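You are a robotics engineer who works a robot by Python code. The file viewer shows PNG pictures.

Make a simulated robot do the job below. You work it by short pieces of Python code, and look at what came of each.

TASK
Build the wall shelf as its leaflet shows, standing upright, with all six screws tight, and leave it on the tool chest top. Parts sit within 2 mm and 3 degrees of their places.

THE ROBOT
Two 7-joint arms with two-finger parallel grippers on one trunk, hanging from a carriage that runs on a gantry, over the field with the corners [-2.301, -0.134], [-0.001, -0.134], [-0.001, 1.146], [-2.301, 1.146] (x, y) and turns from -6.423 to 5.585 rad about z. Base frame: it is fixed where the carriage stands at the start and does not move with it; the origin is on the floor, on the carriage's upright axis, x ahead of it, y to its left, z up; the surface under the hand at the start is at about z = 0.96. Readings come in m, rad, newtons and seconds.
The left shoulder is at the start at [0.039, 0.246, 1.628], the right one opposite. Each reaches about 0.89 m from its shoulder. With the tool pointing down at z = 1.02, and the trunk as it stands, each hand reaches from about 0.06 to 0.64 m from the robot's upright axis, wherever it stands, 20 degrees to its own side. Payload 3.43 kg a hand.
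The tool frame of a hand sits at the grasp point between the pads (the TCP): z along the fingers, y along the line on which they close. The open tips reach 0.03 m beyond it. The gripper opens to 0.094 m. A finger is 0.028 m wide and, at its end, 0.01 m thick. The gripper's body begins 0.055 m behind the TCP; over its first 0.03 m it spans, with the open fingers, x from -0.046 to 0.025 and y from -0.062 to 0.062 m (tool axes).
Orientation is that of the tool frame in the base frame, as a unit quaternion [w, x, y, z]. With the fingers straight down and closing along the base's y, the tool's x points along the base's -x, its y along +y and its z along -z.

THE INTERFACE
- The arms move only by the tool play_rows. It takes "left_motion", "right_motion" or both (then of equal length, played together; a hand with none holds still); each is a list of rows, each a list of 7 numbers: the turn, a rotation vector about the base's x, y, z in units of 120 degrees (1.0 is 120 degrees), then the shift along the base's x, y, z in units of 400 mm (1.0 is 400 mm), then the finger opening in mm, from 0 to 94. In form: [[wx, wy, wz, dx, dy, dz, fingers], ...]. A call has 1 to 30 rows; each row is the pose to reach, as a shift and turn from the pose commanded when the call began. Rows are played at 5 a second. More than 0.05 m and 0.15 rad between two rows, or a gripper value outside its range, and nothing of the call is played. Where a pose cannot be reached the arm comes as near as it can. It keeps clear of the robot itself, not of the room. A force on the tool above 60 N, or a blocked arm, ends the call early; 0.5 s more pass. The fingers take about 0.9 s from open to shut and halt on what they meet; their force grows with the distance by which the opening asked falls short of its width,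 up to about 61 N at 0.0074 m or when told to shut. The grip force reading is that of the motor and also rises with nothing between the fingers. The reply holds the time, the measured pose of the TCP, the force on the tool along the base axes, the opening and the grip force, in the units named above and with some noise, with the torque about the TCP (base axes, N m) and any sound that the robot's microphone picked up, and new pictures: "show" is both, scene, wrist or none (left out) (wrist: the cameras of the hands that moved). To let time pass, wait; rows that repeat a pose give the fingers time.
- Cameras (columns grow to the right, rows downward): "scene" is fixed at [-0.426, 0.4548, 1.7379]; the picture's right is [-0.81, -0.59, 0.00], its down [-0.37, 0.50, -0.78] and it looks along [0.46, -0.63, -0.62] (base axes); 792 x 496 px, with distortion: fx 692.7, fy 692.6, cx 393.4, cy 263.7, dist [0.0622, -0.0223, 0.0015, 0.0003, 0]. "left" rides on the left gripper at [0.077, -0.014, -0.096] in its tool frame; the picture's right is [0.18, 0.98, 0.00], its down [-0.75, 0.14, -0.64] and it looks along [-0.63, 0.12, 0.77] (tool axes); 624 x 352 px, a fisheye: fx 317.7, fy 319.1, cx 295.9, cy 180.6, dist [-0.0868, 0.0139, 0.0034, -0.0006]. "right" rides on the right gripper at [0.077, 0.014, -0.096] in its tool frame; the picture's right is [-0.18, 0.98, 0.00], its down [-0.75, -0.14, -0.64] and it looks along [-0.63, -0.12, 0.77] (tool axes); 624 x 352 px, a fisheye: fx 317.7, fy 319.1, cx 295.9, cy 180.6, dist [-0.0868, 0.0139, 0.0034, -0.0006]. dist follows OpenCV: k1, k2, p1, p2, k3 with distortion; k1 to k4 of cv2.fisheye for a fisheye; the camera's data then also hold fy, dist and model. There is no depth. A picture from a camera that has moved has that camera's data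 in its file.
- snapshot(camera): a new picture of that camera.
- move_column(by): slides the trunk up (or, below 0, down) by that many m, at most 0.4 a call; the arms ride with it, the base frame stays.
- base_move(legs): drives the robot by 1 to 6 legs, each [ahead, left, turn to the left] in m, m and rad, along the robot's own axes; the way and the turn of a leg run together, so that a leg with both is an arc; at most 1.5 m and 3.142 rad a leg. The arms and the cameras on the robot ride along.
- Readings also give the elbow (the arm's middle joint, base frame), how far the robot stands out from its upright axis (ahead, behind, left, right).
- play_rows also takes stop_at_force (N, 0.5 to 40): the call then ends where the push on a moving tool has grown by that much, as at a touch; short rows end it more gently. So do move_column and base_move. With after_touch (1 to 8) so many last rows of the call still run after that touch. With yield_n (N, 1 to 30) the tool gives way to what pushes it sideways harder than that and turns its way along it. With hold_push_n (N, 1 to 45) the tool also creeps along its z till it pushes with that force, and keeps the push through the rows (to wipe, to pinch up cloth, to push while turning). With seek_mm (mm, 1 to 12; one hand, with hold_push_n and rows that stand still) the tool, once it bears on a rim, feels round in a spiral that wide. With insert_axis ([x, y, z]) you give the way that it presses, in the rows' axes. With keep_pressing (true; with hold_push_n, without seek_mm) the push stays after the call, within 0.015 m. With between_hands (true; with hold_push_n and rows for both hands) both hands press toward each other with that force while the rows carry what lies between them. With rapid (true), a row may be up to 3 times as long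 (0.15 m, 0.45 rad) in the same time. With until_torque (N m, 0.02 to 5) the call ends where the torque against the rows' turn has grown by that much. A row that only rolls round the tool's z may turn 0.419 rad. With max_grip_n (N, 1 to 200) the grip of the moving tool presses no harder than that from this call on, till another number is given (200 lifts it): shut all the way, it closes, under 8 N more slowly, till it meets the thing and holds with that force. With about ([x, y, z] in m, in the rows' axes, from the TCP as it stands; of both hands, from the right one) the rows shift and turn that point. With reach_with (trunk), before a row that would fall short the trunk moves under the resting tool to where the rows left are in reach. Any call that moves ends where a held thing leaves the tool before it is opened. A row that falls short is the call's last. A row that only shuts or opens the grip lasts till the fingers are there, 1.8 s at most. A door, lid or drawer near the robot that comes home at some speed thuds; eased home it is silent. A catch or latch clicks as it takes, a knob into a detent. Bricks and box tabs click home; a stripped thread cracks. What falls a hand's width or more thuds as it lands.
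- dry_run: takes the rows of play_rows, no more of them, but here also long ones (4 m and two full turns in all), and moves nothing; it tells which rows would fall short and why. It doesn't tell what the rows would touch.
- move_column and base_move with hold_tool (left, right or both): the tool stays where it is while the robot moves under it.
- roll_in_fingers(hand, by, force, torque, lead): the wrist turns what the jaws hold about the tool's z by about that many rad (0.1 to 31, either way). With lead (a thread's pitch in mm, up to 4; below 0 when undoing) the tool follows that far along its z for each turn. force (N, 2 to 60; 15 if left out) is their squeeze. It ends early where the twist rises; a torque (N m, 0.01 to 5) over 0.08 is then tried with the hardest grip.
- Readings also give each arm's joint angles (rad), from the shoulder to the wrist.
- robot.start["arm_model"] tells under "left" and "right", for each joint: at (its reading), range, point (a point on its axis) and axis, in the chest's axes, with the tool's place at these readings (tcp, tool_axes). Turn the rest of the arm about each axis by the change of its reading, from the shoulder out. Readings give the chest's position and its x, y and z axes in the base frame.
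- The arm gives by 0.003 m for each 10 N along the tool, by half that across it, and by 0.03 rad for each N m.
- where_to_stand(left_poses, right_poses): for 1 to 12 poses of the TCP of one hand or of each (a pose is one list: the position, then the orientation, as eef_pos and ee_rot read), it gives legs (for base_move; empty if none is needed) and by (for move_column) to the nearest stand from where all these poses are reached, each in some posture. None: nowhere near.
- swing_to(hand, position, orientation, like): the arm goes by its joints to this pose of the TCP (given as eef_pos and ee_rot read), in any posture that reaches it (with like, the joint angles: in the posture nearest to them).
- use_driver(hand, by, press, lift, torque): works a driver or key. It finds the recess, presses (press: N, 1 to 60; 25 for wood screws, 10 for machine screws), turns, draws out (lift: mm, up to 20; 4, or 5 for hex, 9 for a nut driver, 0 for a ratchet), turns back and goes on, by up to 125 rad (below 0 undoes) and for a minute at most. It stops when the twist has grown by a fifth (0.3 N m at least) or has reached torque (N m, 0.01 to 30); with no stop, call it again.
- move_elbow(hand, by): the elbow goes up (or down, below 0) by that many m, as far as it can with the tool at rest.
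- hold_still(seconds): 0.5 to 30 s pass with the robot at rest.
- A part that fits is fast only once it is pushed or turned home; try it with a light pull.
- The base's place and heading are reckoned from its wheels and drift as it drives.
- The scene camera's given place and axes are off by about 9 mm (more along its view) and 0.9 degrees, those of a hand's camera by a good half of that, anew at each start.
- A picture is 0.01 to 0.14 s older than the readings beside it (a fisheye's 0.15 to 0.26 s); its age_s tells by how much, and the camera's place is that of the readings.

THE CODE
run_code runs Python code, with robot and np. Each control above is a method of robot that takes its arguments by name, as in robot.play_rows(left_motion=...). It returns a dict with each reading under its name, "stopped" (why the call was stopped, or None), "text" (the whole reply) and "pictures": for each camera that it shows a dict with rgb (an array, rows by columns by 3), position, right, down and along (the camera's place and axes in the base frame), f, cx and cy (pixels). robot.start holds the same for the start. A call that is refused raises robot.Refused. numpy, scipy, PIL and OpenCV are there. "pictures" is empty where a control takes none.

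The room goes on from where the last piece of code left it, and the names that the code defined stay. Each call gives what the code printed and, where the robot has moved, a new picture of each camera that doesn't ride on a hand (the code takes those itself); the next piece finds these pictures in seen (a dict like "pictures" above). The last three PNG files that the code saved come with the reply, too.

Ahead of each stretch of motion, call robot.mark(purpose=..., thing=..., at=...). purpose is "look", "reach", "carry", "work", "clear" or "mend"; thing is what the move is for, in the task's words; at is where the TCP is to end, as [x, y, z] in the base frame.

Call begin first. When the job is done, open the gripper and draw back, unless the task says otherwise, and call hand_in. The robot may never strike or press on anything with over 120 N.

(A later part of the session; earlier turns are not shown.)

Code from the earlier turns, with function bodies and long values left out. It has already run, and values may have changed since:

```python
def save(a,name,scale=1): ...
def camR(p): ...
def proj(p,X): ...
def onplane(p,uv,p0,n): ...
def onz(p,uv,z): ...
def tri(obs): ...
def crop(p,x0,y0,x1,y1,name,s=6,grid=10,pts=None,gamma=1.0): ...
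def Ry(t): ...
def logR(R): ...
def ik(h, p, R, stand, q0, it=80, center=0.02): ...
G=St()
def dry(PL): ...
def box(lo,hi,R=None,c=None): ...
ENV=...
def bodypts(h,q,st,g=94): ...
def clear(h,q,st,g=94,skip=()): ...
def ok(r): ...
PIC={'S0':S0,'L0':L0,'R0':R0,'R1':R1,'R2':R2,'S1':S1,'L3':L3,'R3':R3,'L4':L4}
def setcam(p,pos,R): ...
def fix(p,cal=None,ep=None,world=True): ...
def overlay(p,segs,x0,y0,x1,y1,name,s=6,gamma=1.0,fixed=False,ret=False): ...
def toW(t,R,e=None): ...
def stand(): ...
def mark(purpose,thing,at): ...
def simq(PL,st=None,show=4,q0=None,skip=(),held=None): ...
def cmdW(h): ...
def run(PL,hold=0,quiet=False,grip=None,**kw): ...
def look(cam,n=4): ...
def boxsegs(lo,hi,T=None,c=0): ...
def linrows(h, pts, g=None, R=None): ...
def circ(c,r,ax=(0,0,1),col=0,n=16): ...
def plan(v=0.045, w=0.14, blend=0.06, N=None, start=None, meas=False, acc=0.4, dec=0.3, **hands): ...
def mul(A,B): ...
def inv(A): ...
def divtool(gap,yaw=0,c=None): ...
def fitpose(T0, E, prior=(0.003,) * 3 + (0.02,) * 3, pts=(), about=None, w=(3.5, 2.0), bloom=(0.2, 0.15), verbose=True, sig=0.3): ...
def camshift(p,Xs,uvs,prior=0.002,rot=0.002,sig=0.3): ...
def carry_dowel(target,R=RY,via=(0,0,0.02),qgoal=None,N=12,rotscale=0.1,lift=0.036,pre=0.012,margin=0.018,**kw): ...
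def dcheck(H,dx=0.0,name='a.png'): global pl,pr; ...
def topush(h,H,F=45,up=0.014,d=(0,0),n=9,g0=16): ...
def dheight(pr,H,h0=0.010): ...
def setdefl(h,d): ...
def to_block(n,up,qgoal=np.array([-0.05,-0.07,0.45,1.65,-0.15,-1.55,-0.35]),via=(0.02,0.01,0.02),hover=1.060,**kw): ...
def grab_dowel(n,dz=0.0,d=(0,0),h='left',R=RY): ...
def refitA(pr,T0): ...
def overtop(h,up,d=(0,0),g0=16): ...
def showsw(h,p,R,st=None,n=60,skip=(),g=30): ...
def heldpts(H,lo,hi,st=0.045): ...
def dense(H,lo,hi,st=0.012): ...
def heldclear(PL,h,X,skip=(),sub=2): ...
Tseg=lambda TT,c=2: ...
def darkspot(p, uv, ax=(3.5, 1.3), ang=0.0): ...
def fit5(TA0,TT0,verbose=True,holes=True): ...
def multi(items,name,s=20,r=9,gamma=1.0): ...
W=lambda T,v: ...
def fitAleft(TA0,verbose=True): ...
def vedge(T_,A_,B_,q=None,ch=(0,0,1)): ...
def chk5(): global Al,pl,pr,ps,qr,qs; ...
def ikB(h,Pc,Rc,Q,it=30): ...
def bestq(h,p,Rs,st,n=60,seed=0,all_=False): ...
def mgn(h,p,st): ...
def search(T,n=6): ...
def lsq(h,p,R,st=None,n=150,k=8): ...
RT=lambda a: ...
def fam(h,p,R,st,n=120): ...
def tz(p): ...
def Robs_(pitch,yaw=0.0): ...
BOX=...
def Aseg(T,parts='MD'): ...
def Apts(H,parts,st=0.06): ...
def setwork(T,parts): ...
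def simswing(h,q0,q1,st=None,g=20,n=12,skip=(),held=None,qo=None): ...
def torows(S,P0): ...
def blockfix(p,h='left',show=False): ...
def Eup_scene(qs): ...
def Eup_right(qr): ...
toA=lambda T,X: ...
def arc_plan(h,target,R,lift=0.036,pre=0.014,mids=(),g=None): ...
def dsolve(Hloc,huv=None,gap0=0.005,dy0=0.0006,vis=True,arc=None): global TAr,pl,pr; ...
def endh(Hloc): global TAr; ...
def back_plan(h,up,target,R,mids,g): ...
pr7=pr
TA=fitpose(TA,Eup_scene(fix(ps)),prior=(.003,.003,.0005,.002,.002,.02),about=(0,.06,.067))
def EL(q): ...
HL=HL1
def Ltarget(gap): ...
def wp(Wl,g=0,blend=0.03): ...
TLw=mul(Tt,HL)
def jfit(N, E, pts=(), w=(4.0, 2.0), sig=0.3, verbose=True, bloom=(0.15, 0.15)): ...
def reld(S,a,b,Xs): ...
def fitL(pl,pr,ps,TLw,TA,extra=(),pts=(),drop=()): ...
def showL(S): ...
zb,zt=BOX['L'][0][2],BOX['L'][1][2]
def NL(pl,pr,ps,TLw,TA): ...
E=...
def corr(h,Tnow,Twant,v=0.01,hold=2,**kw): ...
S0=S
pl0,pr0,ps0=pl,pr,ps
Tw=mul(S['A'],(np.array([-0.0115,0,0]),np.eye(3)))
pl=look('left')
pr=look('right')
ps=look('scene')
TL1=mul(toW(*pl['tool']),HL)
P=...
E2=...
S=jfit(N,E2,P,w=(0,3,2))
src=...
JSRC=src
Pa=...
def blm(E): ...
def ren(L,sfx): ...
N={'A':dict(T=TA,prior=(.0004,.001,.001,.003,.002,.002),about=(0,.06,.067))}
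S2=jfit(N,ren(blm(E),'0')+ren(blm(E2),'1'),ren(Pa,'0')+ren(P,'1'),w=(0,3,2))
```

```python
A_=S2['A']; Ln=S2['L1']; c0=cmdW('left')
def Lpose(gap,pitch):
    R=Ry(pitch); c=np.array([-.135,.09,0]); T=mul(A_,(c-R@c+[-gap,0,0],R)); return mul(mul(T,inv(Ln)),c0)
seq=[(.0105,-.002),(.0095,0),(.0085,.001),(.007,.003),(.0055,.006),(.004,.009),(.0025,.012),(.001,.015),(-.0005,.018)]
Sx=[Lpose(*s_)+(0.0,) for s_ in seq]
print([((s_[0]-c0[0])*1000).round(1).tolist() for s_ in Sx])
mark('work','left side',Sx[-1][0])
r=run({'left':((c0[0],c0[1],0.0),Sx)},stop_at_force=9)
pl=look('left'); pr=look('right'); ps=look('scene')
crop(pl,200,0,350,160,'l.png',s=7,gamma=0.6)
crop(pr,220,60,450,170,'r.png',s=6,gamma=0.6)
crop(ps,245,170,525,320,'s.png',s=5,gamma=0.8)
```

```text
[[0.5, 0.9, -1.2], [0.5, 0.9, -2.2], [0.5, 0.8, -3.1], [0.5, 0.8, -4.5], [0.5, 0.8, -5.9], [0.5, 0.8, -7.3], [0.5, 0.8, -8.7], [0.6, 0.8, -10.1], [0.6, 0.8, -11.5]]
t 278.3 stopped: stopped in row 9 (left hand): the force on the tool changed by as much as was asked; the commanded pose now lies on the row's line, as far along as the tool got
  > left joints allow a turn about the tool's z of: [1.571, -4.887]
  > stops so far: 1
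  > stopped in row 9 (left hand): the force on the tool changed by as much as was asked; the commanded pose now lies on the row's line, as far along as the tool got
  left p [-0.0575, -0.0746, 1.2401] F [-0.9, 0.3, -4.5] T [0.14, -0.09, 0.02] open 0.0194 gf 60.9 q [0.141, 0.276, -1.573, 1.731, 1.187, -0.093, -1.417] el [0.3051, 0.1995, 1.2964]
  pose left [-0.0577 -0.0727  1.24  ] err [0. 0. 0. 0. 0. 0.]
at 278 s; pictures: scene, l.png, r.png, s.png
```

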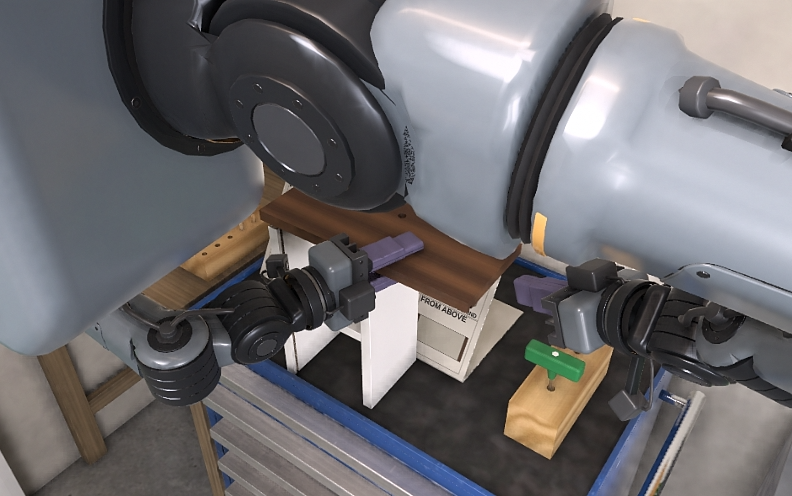

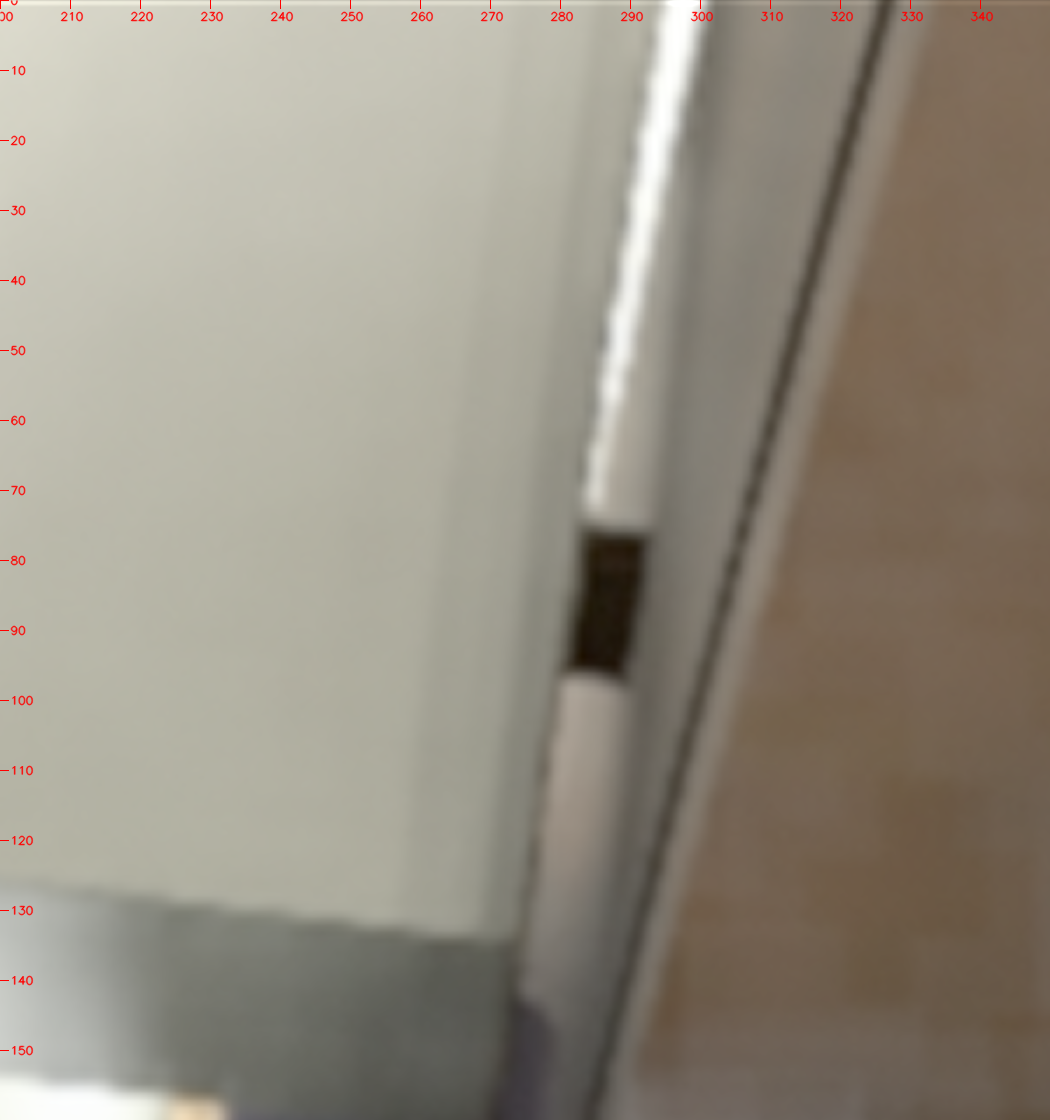

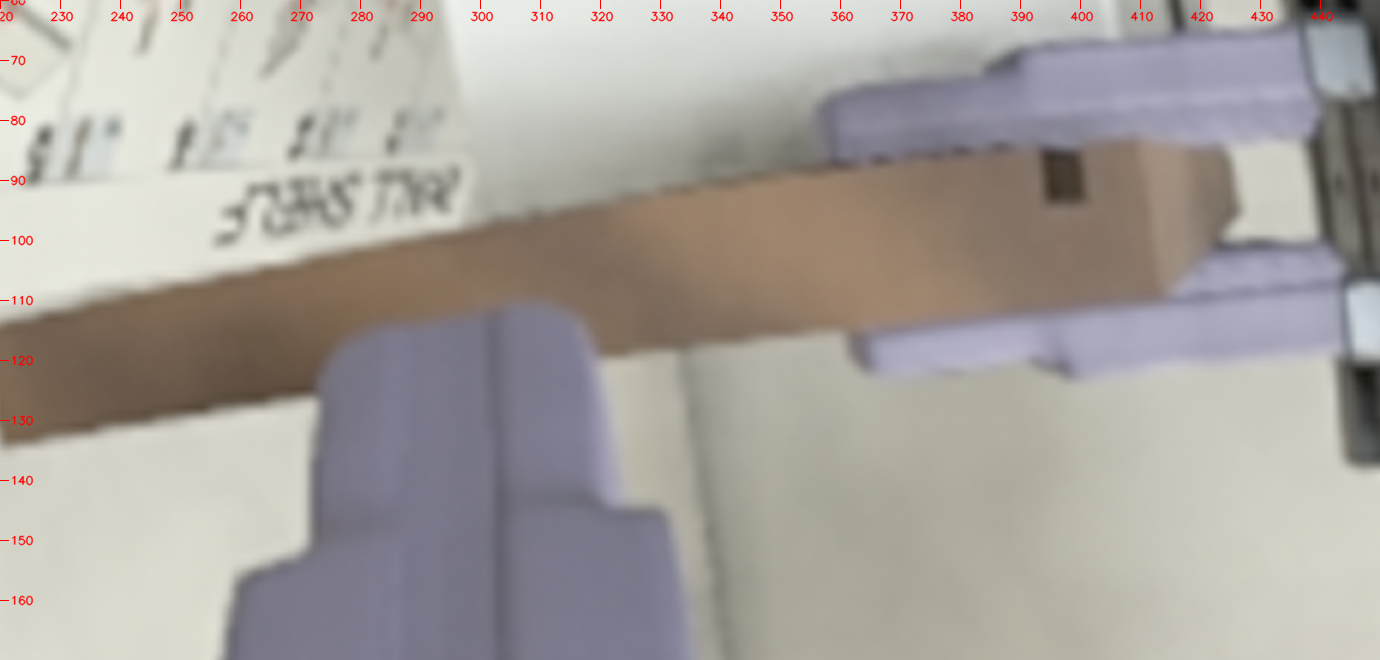

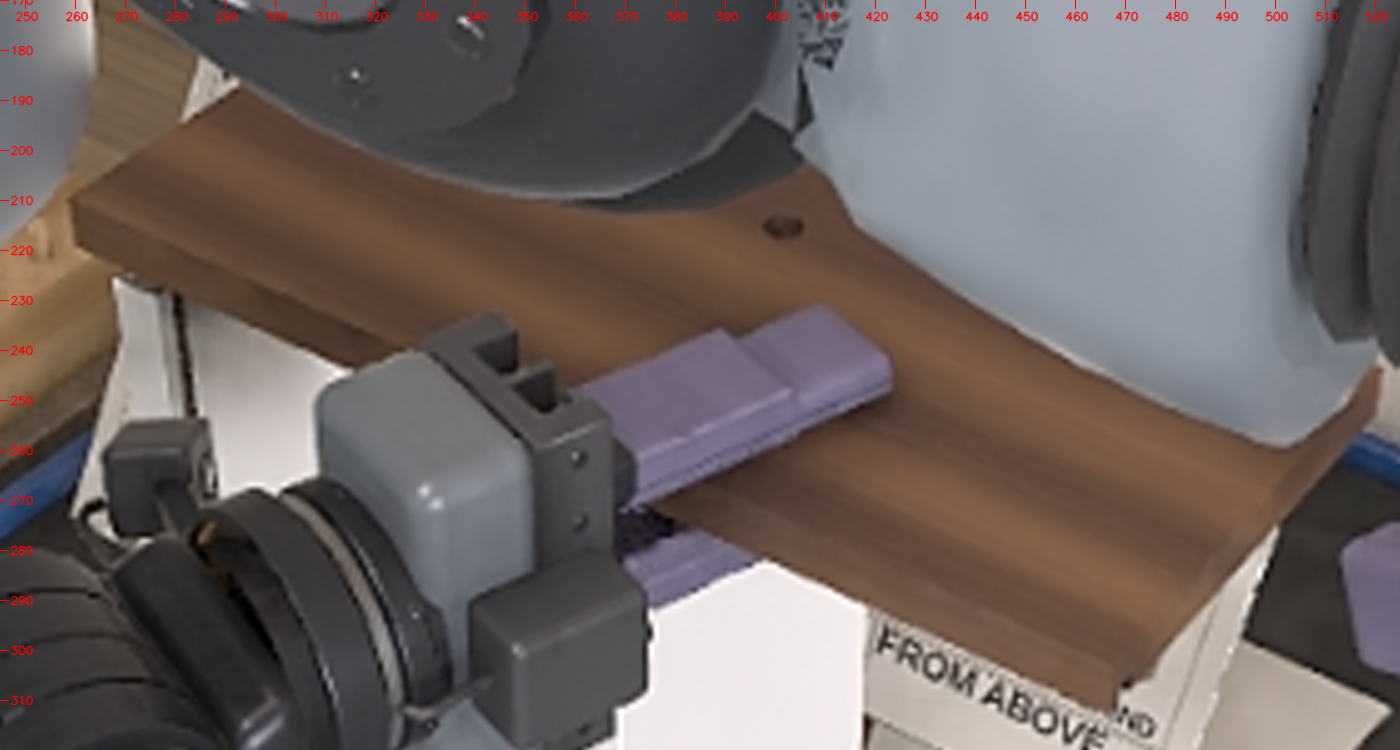

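```python
TA=fitpose(S2['A'],[e for i,e in enumerate(Eup_scene(fix(ps))) if i in(1,2,5)]+[(fix(ps),[-.06,0,-.0075],[.12,0,-.0075]),(fix(ps),[0,.13,.1415],[.10,.13,.1415])],prior=(.001,.001,.0005,.002,.002,.005),about=(0,.06,.067))
BOX['L']=([-.150,0,-.150],[-.135,.130,.153])
G.held['left']=None; setwork(TA,'MDTL'); ENV['w_L']=box([-.156,-.002,-.152],[-.135,.132,.155],TA[1],TA[0])
pp=W(TA,[-.1545,.088,.067]); print('press point',pp)
qr=np.array(G.r['right_joint angles'])
for pitch,yaw in((60,-10),(70,-10),(70,-25),(75,-20),(65,-25)):
    R=Robs_(pitch,yaw); t=pp-R[:,2]*0.03+[0,0,0.003]
    q_,e,mg,pts=ik('right',t,R,stand(),np.array([1.3,0.5,-1.6,2.1,-1.0,-0.4,1.5]),60,0.0)
    X,r_,_,_=bodypts('right',q_,stand(),10); Xo,ro,_,_=bodypts('left',np.array(G.r['left_joint angles']),stand(),34)
    print(pitch,yaw,q_.round(2),round(e,4),round(mg,2),'oth %.3f'%(np.linalg.norm(X[:,None]-Xo[None],axis=2)-r_[:,None]-ro[None]).min(),clear('right',q_,stand(),10,('w_L',))[:2],pts[3].round(2))
```

```text
fit d(mm,mrad) [ 0.52 -0.97 -0.17 -0.71  0.96 -0.04] sd [0.59 0.79 0.54 2.28 2.27 3.63] bloom -0.15 [(14, 0.08, 0.06), (14, 0.13, 0.11), (14, -0.16, 0.1), (10, 0.19, 0.1), (5, -0.26, 0.38)]
press point [ 0.0478 -0.0856  1.2482]
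60 -10 [ 1.24  0.54 -1.61  2.09 -0.96 -0.4   1.55] 0.0 0.42 oth 0.014 ('w_M', np.float64(0.044039086202243144)) [-0.38 -0.07  1.53]
70 -10 [ 1.32  0.39 -1.63  2.01 -1.17 -0.35  1.73] 0.0 0.29 oth 0.029 ('w_M', np.float64(0.04457585536755192)) [-0.34 -0.1   1.55]
70 -25 [ 1.31  0.36 -1.62  2.04 -1.23 -0.47  2.05] 0.0 0.23 oth 0.022 ('w_M', np.float64(0.04213748167475519)) [-0.33 -0.1   1.54]
75 -20 [ 1.35  0.3  -1.63  1.98 -1.3  -0.36  2.  ] 0.0 0.17 oth 0.036 ('w_M', np.float64(0.04295245945941904)) [-0.31 -0.1   1.55]
65 -25 [ 1.27  0.43 -1.62  2.1  -1.14 -0.54  1.98] 0.0 0.33 oth 0.011 ('w_M', np.float64(0.04212135269076407)) [-0.35 -0.09  1.53]
at 278 s; pictures: none, as the robot has not moved
```

```python
Rp=Robs_(72,-10); tc=pp+[0.001,0,0.032]
cl=cmdW('left')
PL=plan(right=[(np.array([-0.19,-0.10,1.36]),Robs_(45,-15),0,0.06),(np.array([-0.0,-0.095,1.375]),Robs_(68,-10),0,0.05),(tc+[0,0,0.03],Rp,0,0.02),(tc+[0,0,0.004],Rp,0,0.01,0.02)])
n=len(PL['right'][1]); PL['left']=((cl[0],cl[1],0.0),[(cl[0],cl[1],0.0 if i<n-4 else 34.0) for i in range(n)])
qs=simq({'right':PL['right']},show=2); r=dry(PL)
```

```text
right
  1 [-0.218 -0.094  1.298] e0.000 mg0.31 [ 0.36  1.5  -1.    2.2  -0.29  0.25  0.85] el[-0.58  0.18  1.59] w_L 0.032 oth0.14 cg0.187 
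  3 [-0.169 -0.099  1.355] e0.000 mg0.16 [ 0.63  1.32 -0.83  2.35 -0.87  0.01  1.15] el[-0.57  0.13  1.55] w_L 0.074 oth0.12 cg0.184 
  5 [-0.087 -0.097  1.368] e0.000 mg0.11 [ 0.92  0.87 -0.92  2.33 -1.36 -0.21  1.5 ] el[-0.48  0.01  1.5 ] w_L 0.086 oth0.09 cg0.177 
  7 [-0.004 -0.094  1.365] e0.001 mg0.00 [ 1.23  0.52 -1.24  2.16 -1.47 -0.25  1.76] el[-0.38 -0.08  1.54] w_L 0.082 oth0.07 cg0.175 
  9 [ 0.038 -0.088  1.325] e0.000 mg0.01 [ 1.23  0.36 -1.36  2.02 -1.46 -0.34  1.78] el[-0.33 -0.09  1.52] w_L 0.042 oth0.06 cg0.176 
  11 [ 0.049 -0.086  1.291] e0.000 mg0.06 [ 1.18  0.32 -1.42  1.96 -1.41 -0.4   1.74] el[-0.31 -0.09  1.51] w_L 0.009 oth0.05 cg0.178 
  12 [ 0.049 -0.086  1.284] e0.000 mg0.07 [ 1.17  0.32 -1.43  1.95 -1.4  -0.41  1.72] el[-0.31 -0.09  1.5 ] w_L 0.002 oth0.05 cg0.178 
13 rows; dry: every row is in reach
at 278 s; pictures: scene
```

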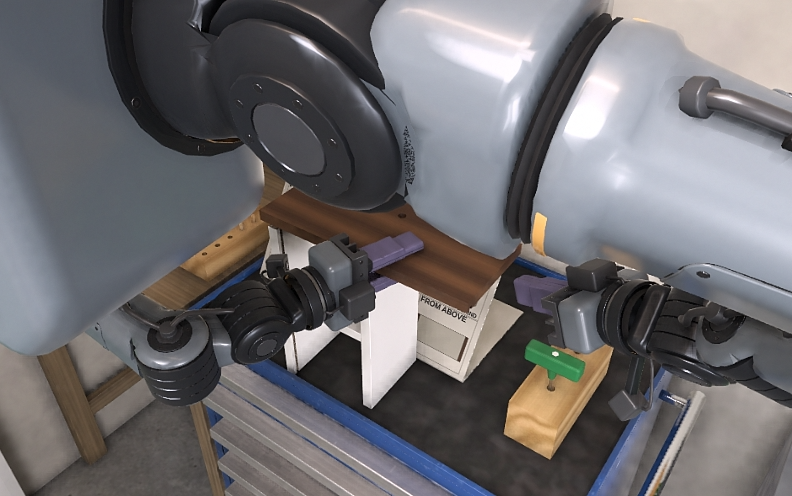

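```python
Rp=Robs_(68,-10); tc=pp+[0.0,0,0.032]
PL=plan(right=[(np.array([-0.19,-0.10,1.36]),Robs_(38,-15),0,0.06),(np.array([-0.0,-0.095,1.38]),Robs_(58,-10),0,0.05),(tc+[0,0,0.03],Rp,0,0.02),(tc+[0,0,0.005],Rp,0,0.01,0.02)])
n=len(PL['right'][1]); PL['left']=((cl[0],cl[1],0.0),[(cl[0],cl[1],0.0 if i<n-4 else 34.0) for i in range(n)])
qs=simq({'right':PL['right']},show=3); r=dry(PL)
mark('reach','left side',tc)
ok(run(PL))
pl=look('left'); pr=look('right'); ps=look('scene')
save(pr['rgb'],'r.png',2); crop(pl,200,0,350,160,'l.png',s=5,gamma=0.6)
```

```text
right
  2 [-0.198 -0.097  1.334] e0.000 mg0.23 [ 0.45  1.49 -0.93  2.28 -0.45  0.19  0.95] el[-0.58  0.17  1.59] w_L 0.056 oth0.13 cg0.186 
  5 [-0.083 -0.097  1.371] e0.000 mg0.16 [ 0.82  0.96 -0.89  2.35 -1.15 -0.18  1.37] el[-0.51  0.04  1.5 ] w_L 0.090 oth0.09 cg0.182 
  8 [ 0.024 -0.09   1.344] e0.000 mg0.00 [ 1.07  0.46 -1.16  2.12 -1.47 -0.38  1.68] el[-0.36 -0.06  1.49] w_L 0.062 oth0.07 cg0.173 
  11 [ 0.048 -0.086  1.292] e0.000 mg0.03 [ 1.05  0.36 -1.29  1.98 -1.44 -0.47  1.66] el[-0.33 -0.07  1.47] w_L 0.009 oth0.05 cg0.174 
  12 [ 0.048 -0.086  1.285] e0.000 mg0.04 [ 1.04  0.36 -1.29  1.98 -1.42 -0.49  1.64] el[-0.33 -0.07  1.47] w_L 0.002 oth0.05 cg0.175 
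13 rows; dry: every row is in reach
t 281.7 stopped: None
  > left joints allow a turn about the tool's z of: [1.571, -4.887]
  > right joints allow a turn about the tool's z of: [1.396, -5.061]
  > stops so far: 1
  right p [0.0485, -0.0877, 1.2857] F [-0.2, 0.8, -0.3] T [-0.01, -0.02, -0.01] open 0.0001 gf 45.2 q [1.264, 0.38, -1.546, 1.998, -1.211, -0.374, 1.705] el [-0.3357, -0.0957, 1.5334]
  left p [-0.0579, -0.0751, 1.2398] F [0.3, 0.0, -0.7] T [0.01, -0.01, 0.02] open 0.0339 gf 0.1 q [0.14, 0.274, -1.569, 1.721, 1.183, -0.082, -1.391] el [0.3067, 0.2004, 1.2993]
  pose right [ 0.0498 -0.087   1.2865] err [ 2.  -1.4  1.3  0.9  2.4  0.2]
  pose left [-0.0575 -0.0738  1.2394] err [ 0.2 -1.1 -0.6  0.2 19.1 -0.7]
at 282 s; pictures: scene, r.png, l.png
```

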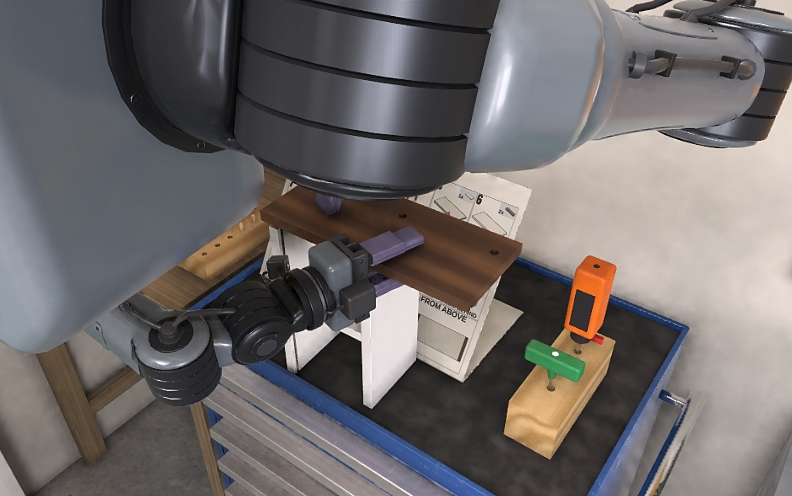

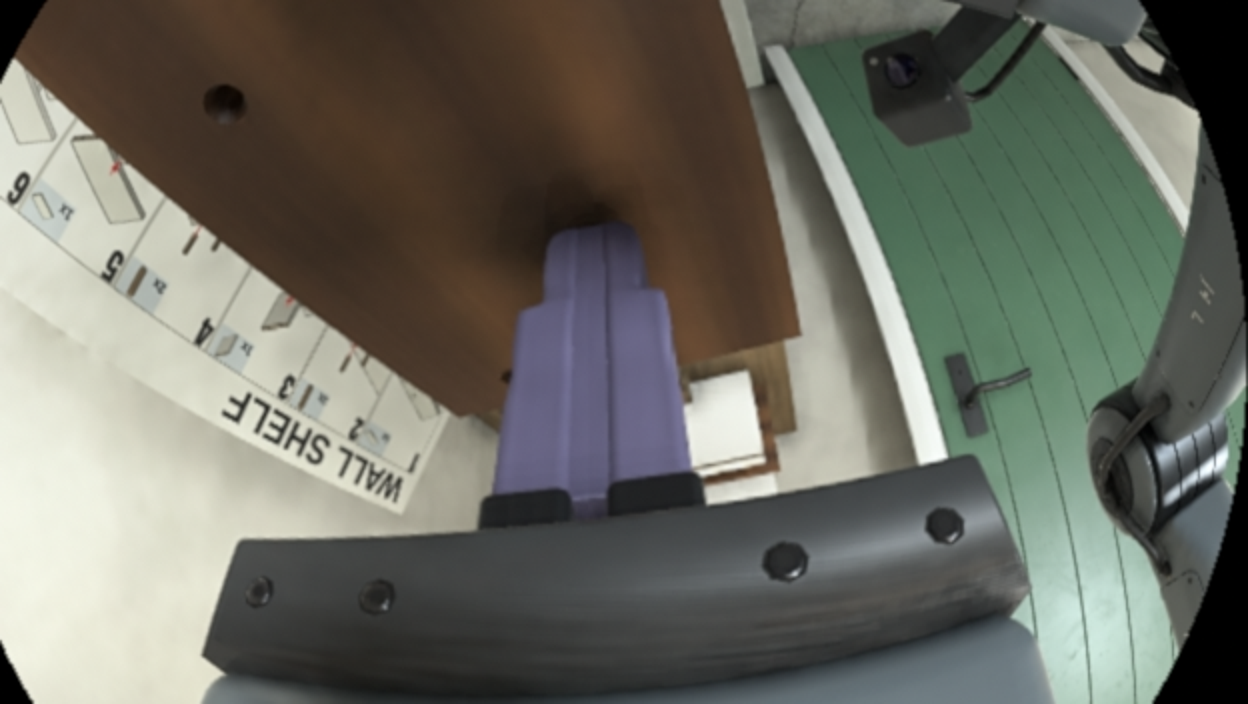

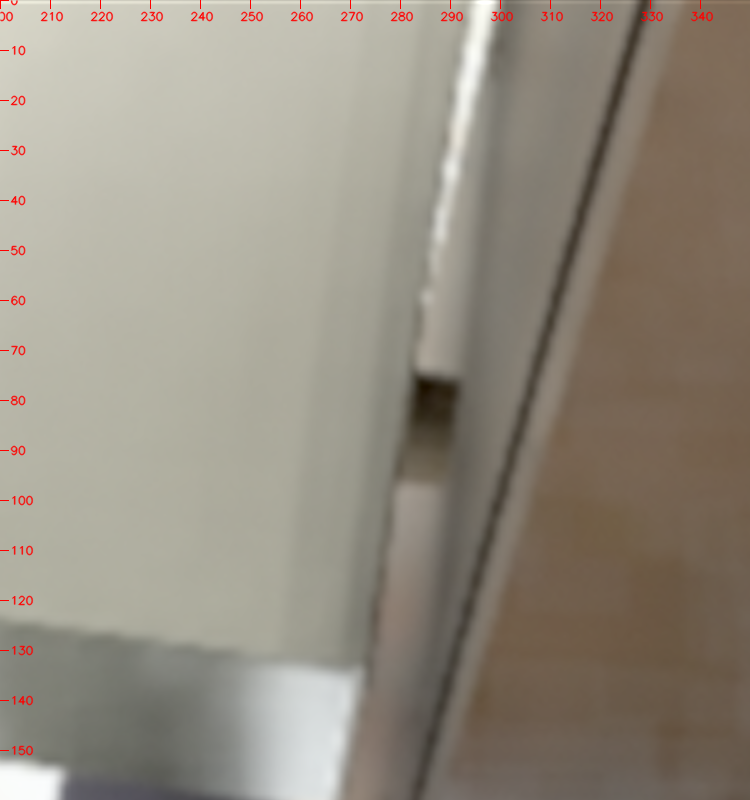

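```python
psD=ps
p0,_=cmdW('right')
mark('work','left side',p0+[0,0,-0.011])
r=run(linrows('right',[(p0+[0,0,-0.006],0.006),(p0+[-0.004,0.003,-0.030],0.005)]),hold=2)
pl=look('left'); pr=look('right'); ps=look('scene')
crop(pl,200,0,350,160,'l.png',s=5,gamma=0.6); crop(ps,245,170,525,320,'s.png',s=5,gamma=0.8)
```

```text
t 283.4 stopped: None
  > left_mean force: [-0.17, -0.15, -0.04]
  > right_mean force: [2.6, 1.98, 49.65]
  > right joints allow a turn about the tool's z of: [1.396, -5.061]
  > stops so far: 1
  right p [0.048, -0.0872, 1.2764] F [2.7, 2.0, 50.0] T [0.11, -0.04, 0.0] open 0.0001 gf 45.1 q [1.25, 0.403, -1.573, 2.007, -1.157, -0.396, 1.674] el [-0.3412, -0.0929, 1.5264]
  pose right [ 0.0481 -0.0866  1.2767] err [  4.3  -4.   21.5  -7.3 -17.6  -0.5]
at 283 s; pictures: scene, l.png, s.png
```

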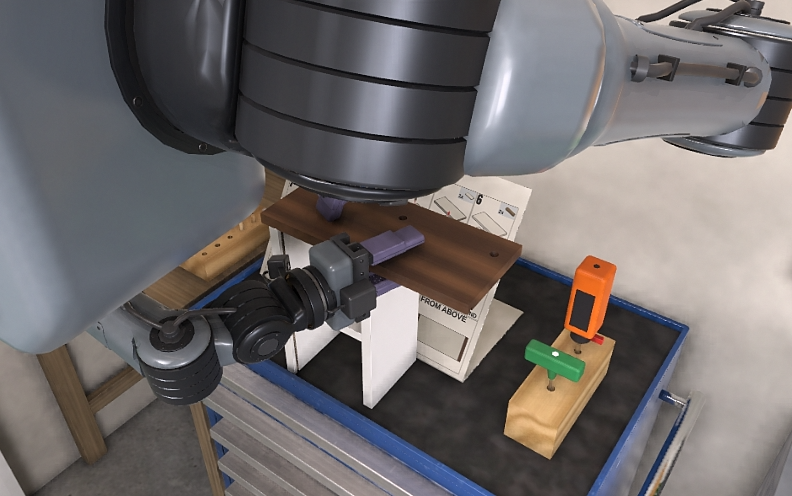

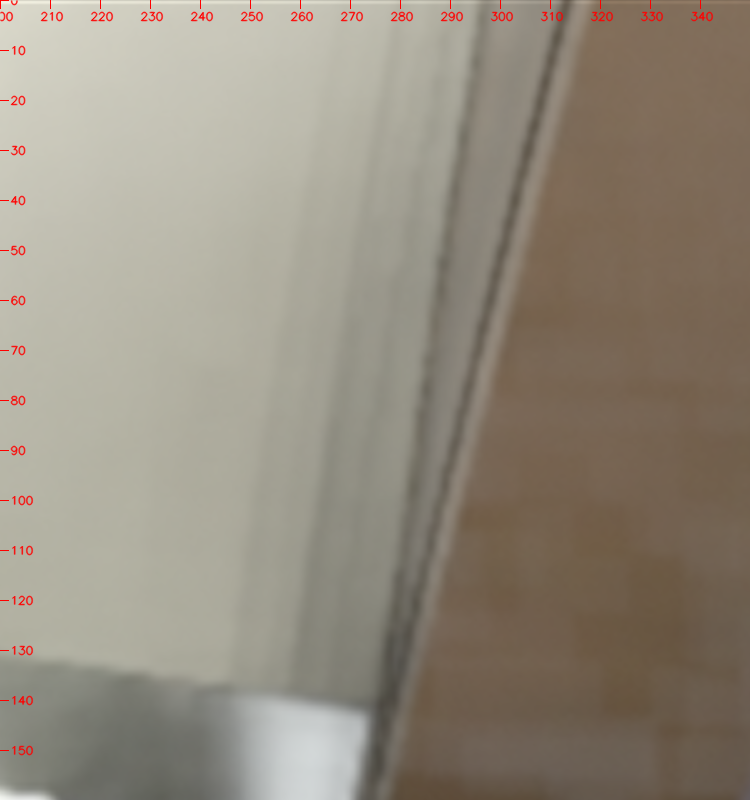

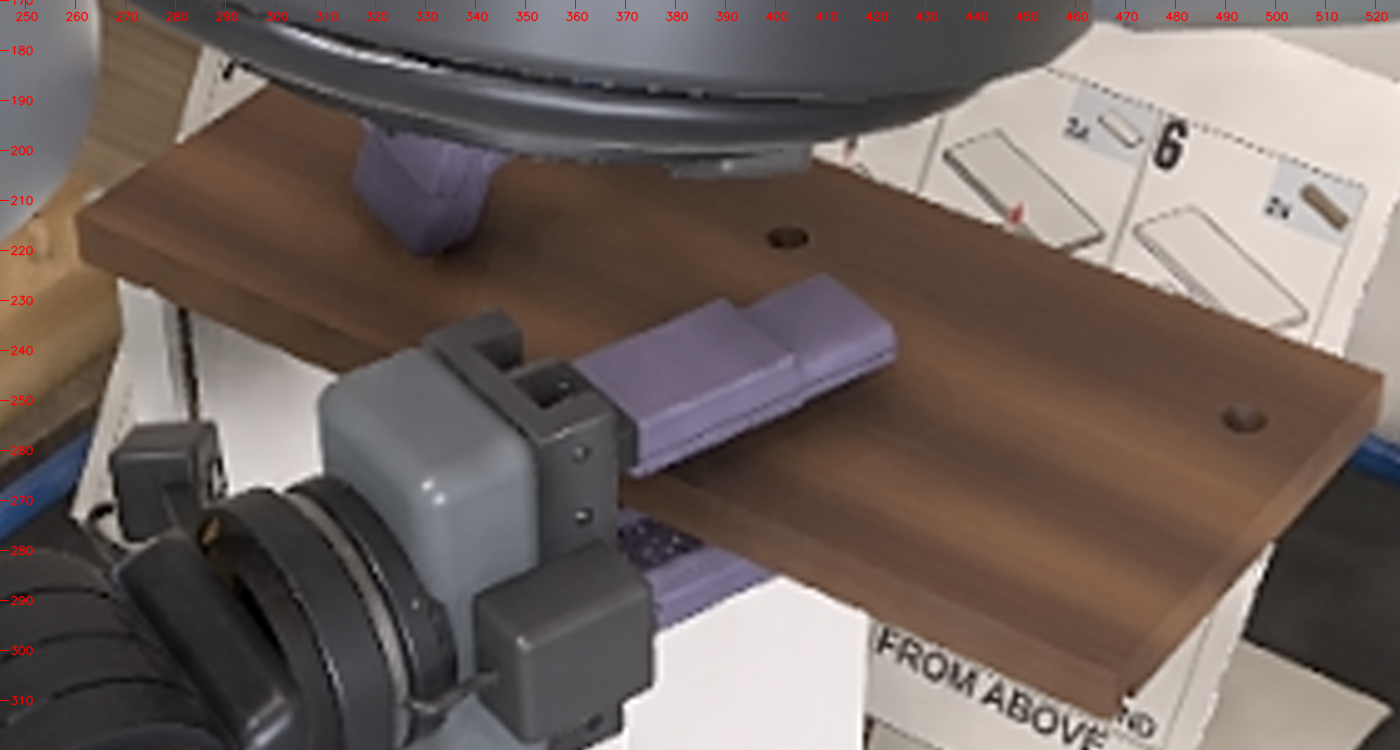

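```python
qs_=fix(ps); zb,zt=-.150,.153
N={'s':dict(q=qs_,prior=(1e-5,)*6),'A':dict(T=TA,prior=(.0004,.002,.002,.01,.002,.002),about=(0,.06,.067)),
   'L':dict(T=TA,prior=(.002,.0002,.0002,.002,.015,.005),about=(-.135,.09,.067),parent='A'),'Lb':dict(T=TA,prior=(0,0,.002,0,0,0),parent='L'),'Lt':dict(T=TA,prior=(0,0,.002,0,0,0),parent='L')}
EA=[('s','A',[.135,.01,-.0075],[.135,.11,-.0075]),('s','A',[-.06,0,-.0075],[.12,0,-.0075]),('s','A',[0,.13,.1415],[.10,.13,.1415]),('s','A',[0,.117,.0075],[.125,.117,.0075]),('s','A',[.135,.03,.1265],[.135,.115,.1265])]
EL_=[('s','L',[-.135,.130,-.145],[-.135,.130,-.08]),('s','L',[-.135,.130,.07],[-.135,.130,.12]),('s','L',[-.150,0,-.145],[-.150,0,-.0]),('s','Lt',[-.15,.085,zt],[-.15,.128,zt]),('s','Lb',[-.135,.02,zb],[-.135,.115,zb])]
S=jfit(N,EA+EL_,w=(3,2)); d=reld(S,'L','A',[[-.135,.09,0],[-.135,.09,.134],[-.135,.03,0]]); TA=S['A']
for uv in((402.4,217.3),(493.6,253.3)): print('hole',toA(S['L'],onplane(qs_,[uv],W(S['L'],[-.15,0,0]),S['L'][1][:,0])[0]))
crop(psD,490,235,650,470,'s.png',s=5)
print([ (k,PIC[k].get('cam')) for k in PIC])
```

```text
s [-0.  0.  0. -0. -0.  0.]
A [ 0.2  -1.51  0.67 -2.83  0.7  -0.26]
L [ 0.99  0.01 -0.   -0.33  2.61  1.05]
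Lb [ 0.   -0.   -0.65 -0.   -0.   -0.  ]
Lt [-0.    0.    0.51  0.   -0.    0.  ]
bloom 0.05 [(14, 0.0, 0.07), (10, 0.31, 0.21), (4, -0.37, 0.22), (14, 0.06, 0.31), (14, -0.1, 0.07), (14, 0.04, 0.25), (13, -0.02, 0.19), (14, -0.04, 0.1), (14, 0.02, 0.13), (14, 0.05, 0.35)]
rel (mm, part axes)
 [[ 0.82 -0.02 -0.  ]
 [ 1.17  0.03 -0.  ]
 [ 0.88 -0.02  0.02]] sd [[0.71, 0.23, 0.23], [0.73, 0.22, 0.23], [0.66, 0.23, 0.24]] rot [-0.3  2.6  1. ]
hole [-0.15    0.0346 -0.0007]
hole [-0.15    0.0343 -0.1304]
[('S0', 'scene'), ('L0', 'left'), ('R0', 'right'), ('R1', 'right'), ('R2', 'right'), ('S1', 'scene'), ('L3', 'left'), ('R3', 'right'), ('L4', 'left'), ('L5', 'left'), ('L6', 'left'), ('R9', 'right'), ('L9', 'left'), ('S9', 'scene'), ('L10', 'left'), ('L13', 'left'), ('L12', 'left'), ('L24', 'left'), ('R23', 'right'), ('S23', 'scene'), ('L30', 'left'), ('L40', 'left'), ('L41', 'left'), ('R50', 'right'), ('S60', 'scene')]
at 283 s; pictures: s.png
```

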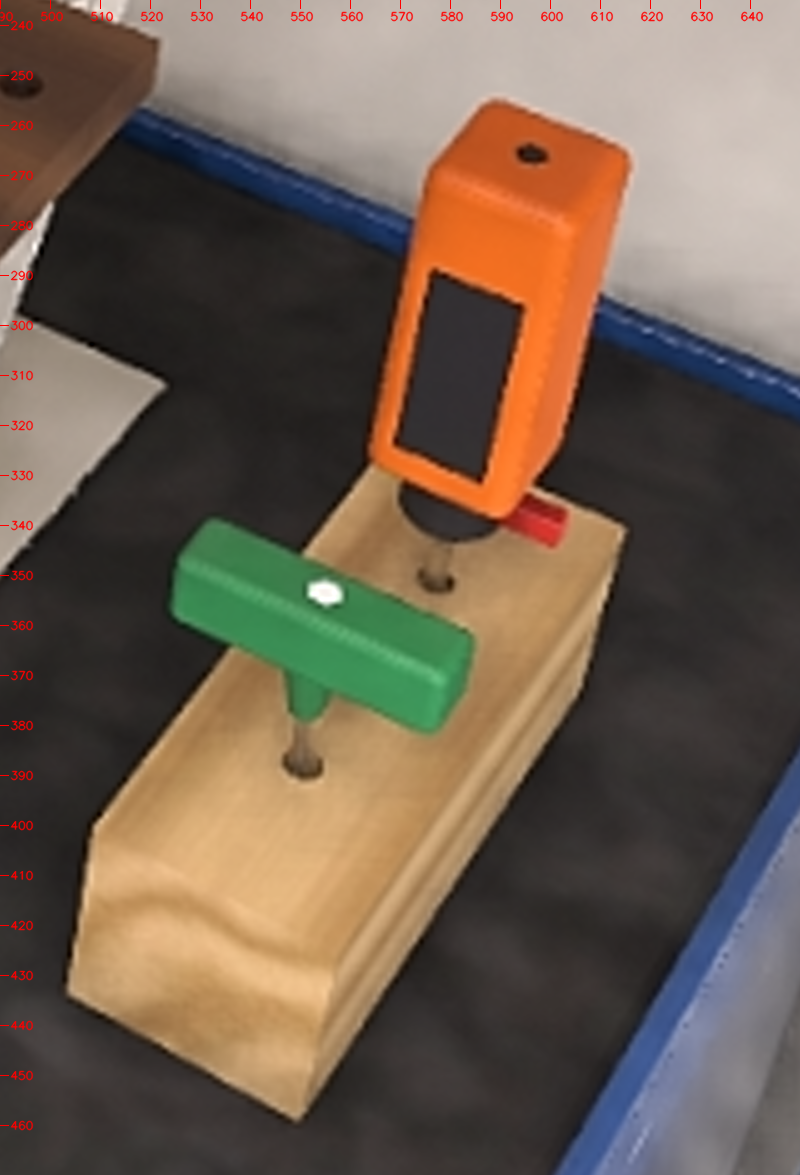

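```python
q=fix(psD)
b1_=onz(q,[(503.4,433.6),(549.6,459),(606.5,373)],0.96); print(b1_)
def vert(q,xy,uv):
    zs=np.linspace(0.95,1.3,3501); P_=proj(q,np.c_[np.full(len(zs),xy[0]),np.full(len(zs),xy[1]),zs]); d=np.linalg.norm(P_-uv,axis=1); i=d.argmin(); return zs[i],d[i]
print(vert(q,b1_[0],(508.6,400)),vert(q,b1_[1],(556.4,429)),vert(q,b1_[2],(615,340.5)))
zt_=vert(q,b1_[0],(508.6,400))[0]
hd=onz(q,[(577,351.3),(550.6,388)],zt_); print(hd, vert(q,hd[0],(596.4,265.8)), vert(q,hd[1],(555,353.5)))
q7=fix(pr7); print(tri([(q,(596.4,265.8)),(q7,(158.5,38.5))]))
crop(pr7,90,0,230,70,'r.png',s=7)
for k in('R0','R1','R2','R3','R9','R23','R50'):
    qq=fix(PIC[k]); print(k,qq['position'].round(3),proj(qq,[[-0.23,-0.26,1.18],[-0.23,-0.26,1.03]]).round(0).tolist(),((np.array([-0.23,-0.26,1.1])-qq['position'])@qq['along']).round(2))
```

```text
[[-0.2008 -0.1323  0.96  ]
 [-0.27   -0.1325  0.96  ]
 [-0.2713 -0.3235  0.96  ]]
(np.float64(1.03), np.float64(0.24545074607902892)) (np.float64(1.0227), np.float64(0.20097074828073747)) (np.float64(1.0283), np.float64(0.7671499063075689))
[[-0.2359 -0.2687  1.03  ]
 [-0.2358 -0.1841  1.03  ]] (np.float64(1.1854), np.float64(1.3457753002139436)) (np.float64(1.0949), np.float64(2.995439822351808))
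(array([-0.2342, -0.2697,  1.185 ]), [array([ 0.3, -0.3]), array([ 0.6, -0.9])])
R0 [ 0.294 -0.38   1.096] [[331.0, -549.0], [321.0, -474.0]] -0.35
R1 [ 0.349 -0.373  1.266] [[302.0, -547.0], [284.0, -521.0]] -0.45
R2 [ 0.161 -0.156  1.218] [[902.0, -101.0], [726.0, -249.0]] -0.21
R3 [-0.156  0.001  1.217] [[-113.0, 184.0], [-47.0, 11.0]] 0.06
R9 [-0.156  0.001  1.217] [[-113.0, 184.0], [-47.0, 11.0]] 0.06
R23 [-0.156  0.002  1.218] [[-113.0, 184.0], [-47.0, 11.0]] 0.06
R50 [-0.312 -0.041  1.233] [[52.0, 88.0], [60.0, -69.0]] 0.13
at 283 s; pictures: r.png
```

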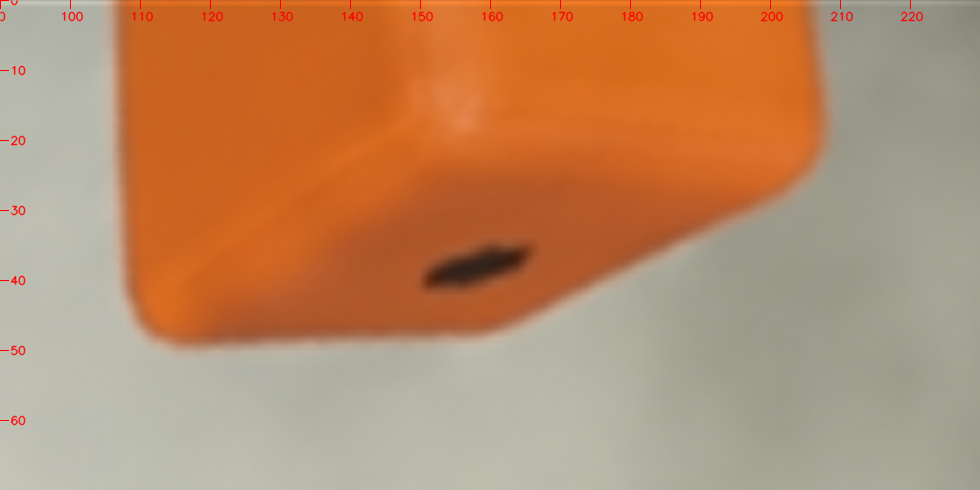

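```python
TD=(np.array([-0.2345,-0.2695,1.185]),np.eye(3))
def drvsegs(T,a=.02,b=.02,h=.1,tip=.2): return boxsegs([-a,-b,-h],[a,b,0],T,1)+circ(W(T,[0,0,-h-.02]),.014,T[1][:,2],2)+[(W(T,[0,0,0]),W(T,[0,0,-tip]),4)]+boxsegs([-.013,b,-.09],[.013,b,-.025],T,3)
overlay(psD,drvsegs(TD),540,240,640,380,'s.png',s=8)
overlay(pr7,drvsegs(TD),90,0,230,70,'r.png',s=7)
overlay(PIC['R50'],drvsegs(TD),0,0,140,140,'r2.png',s=6)
```

```text
at 283 s; pictures: s.png, r.png, r2.png
```

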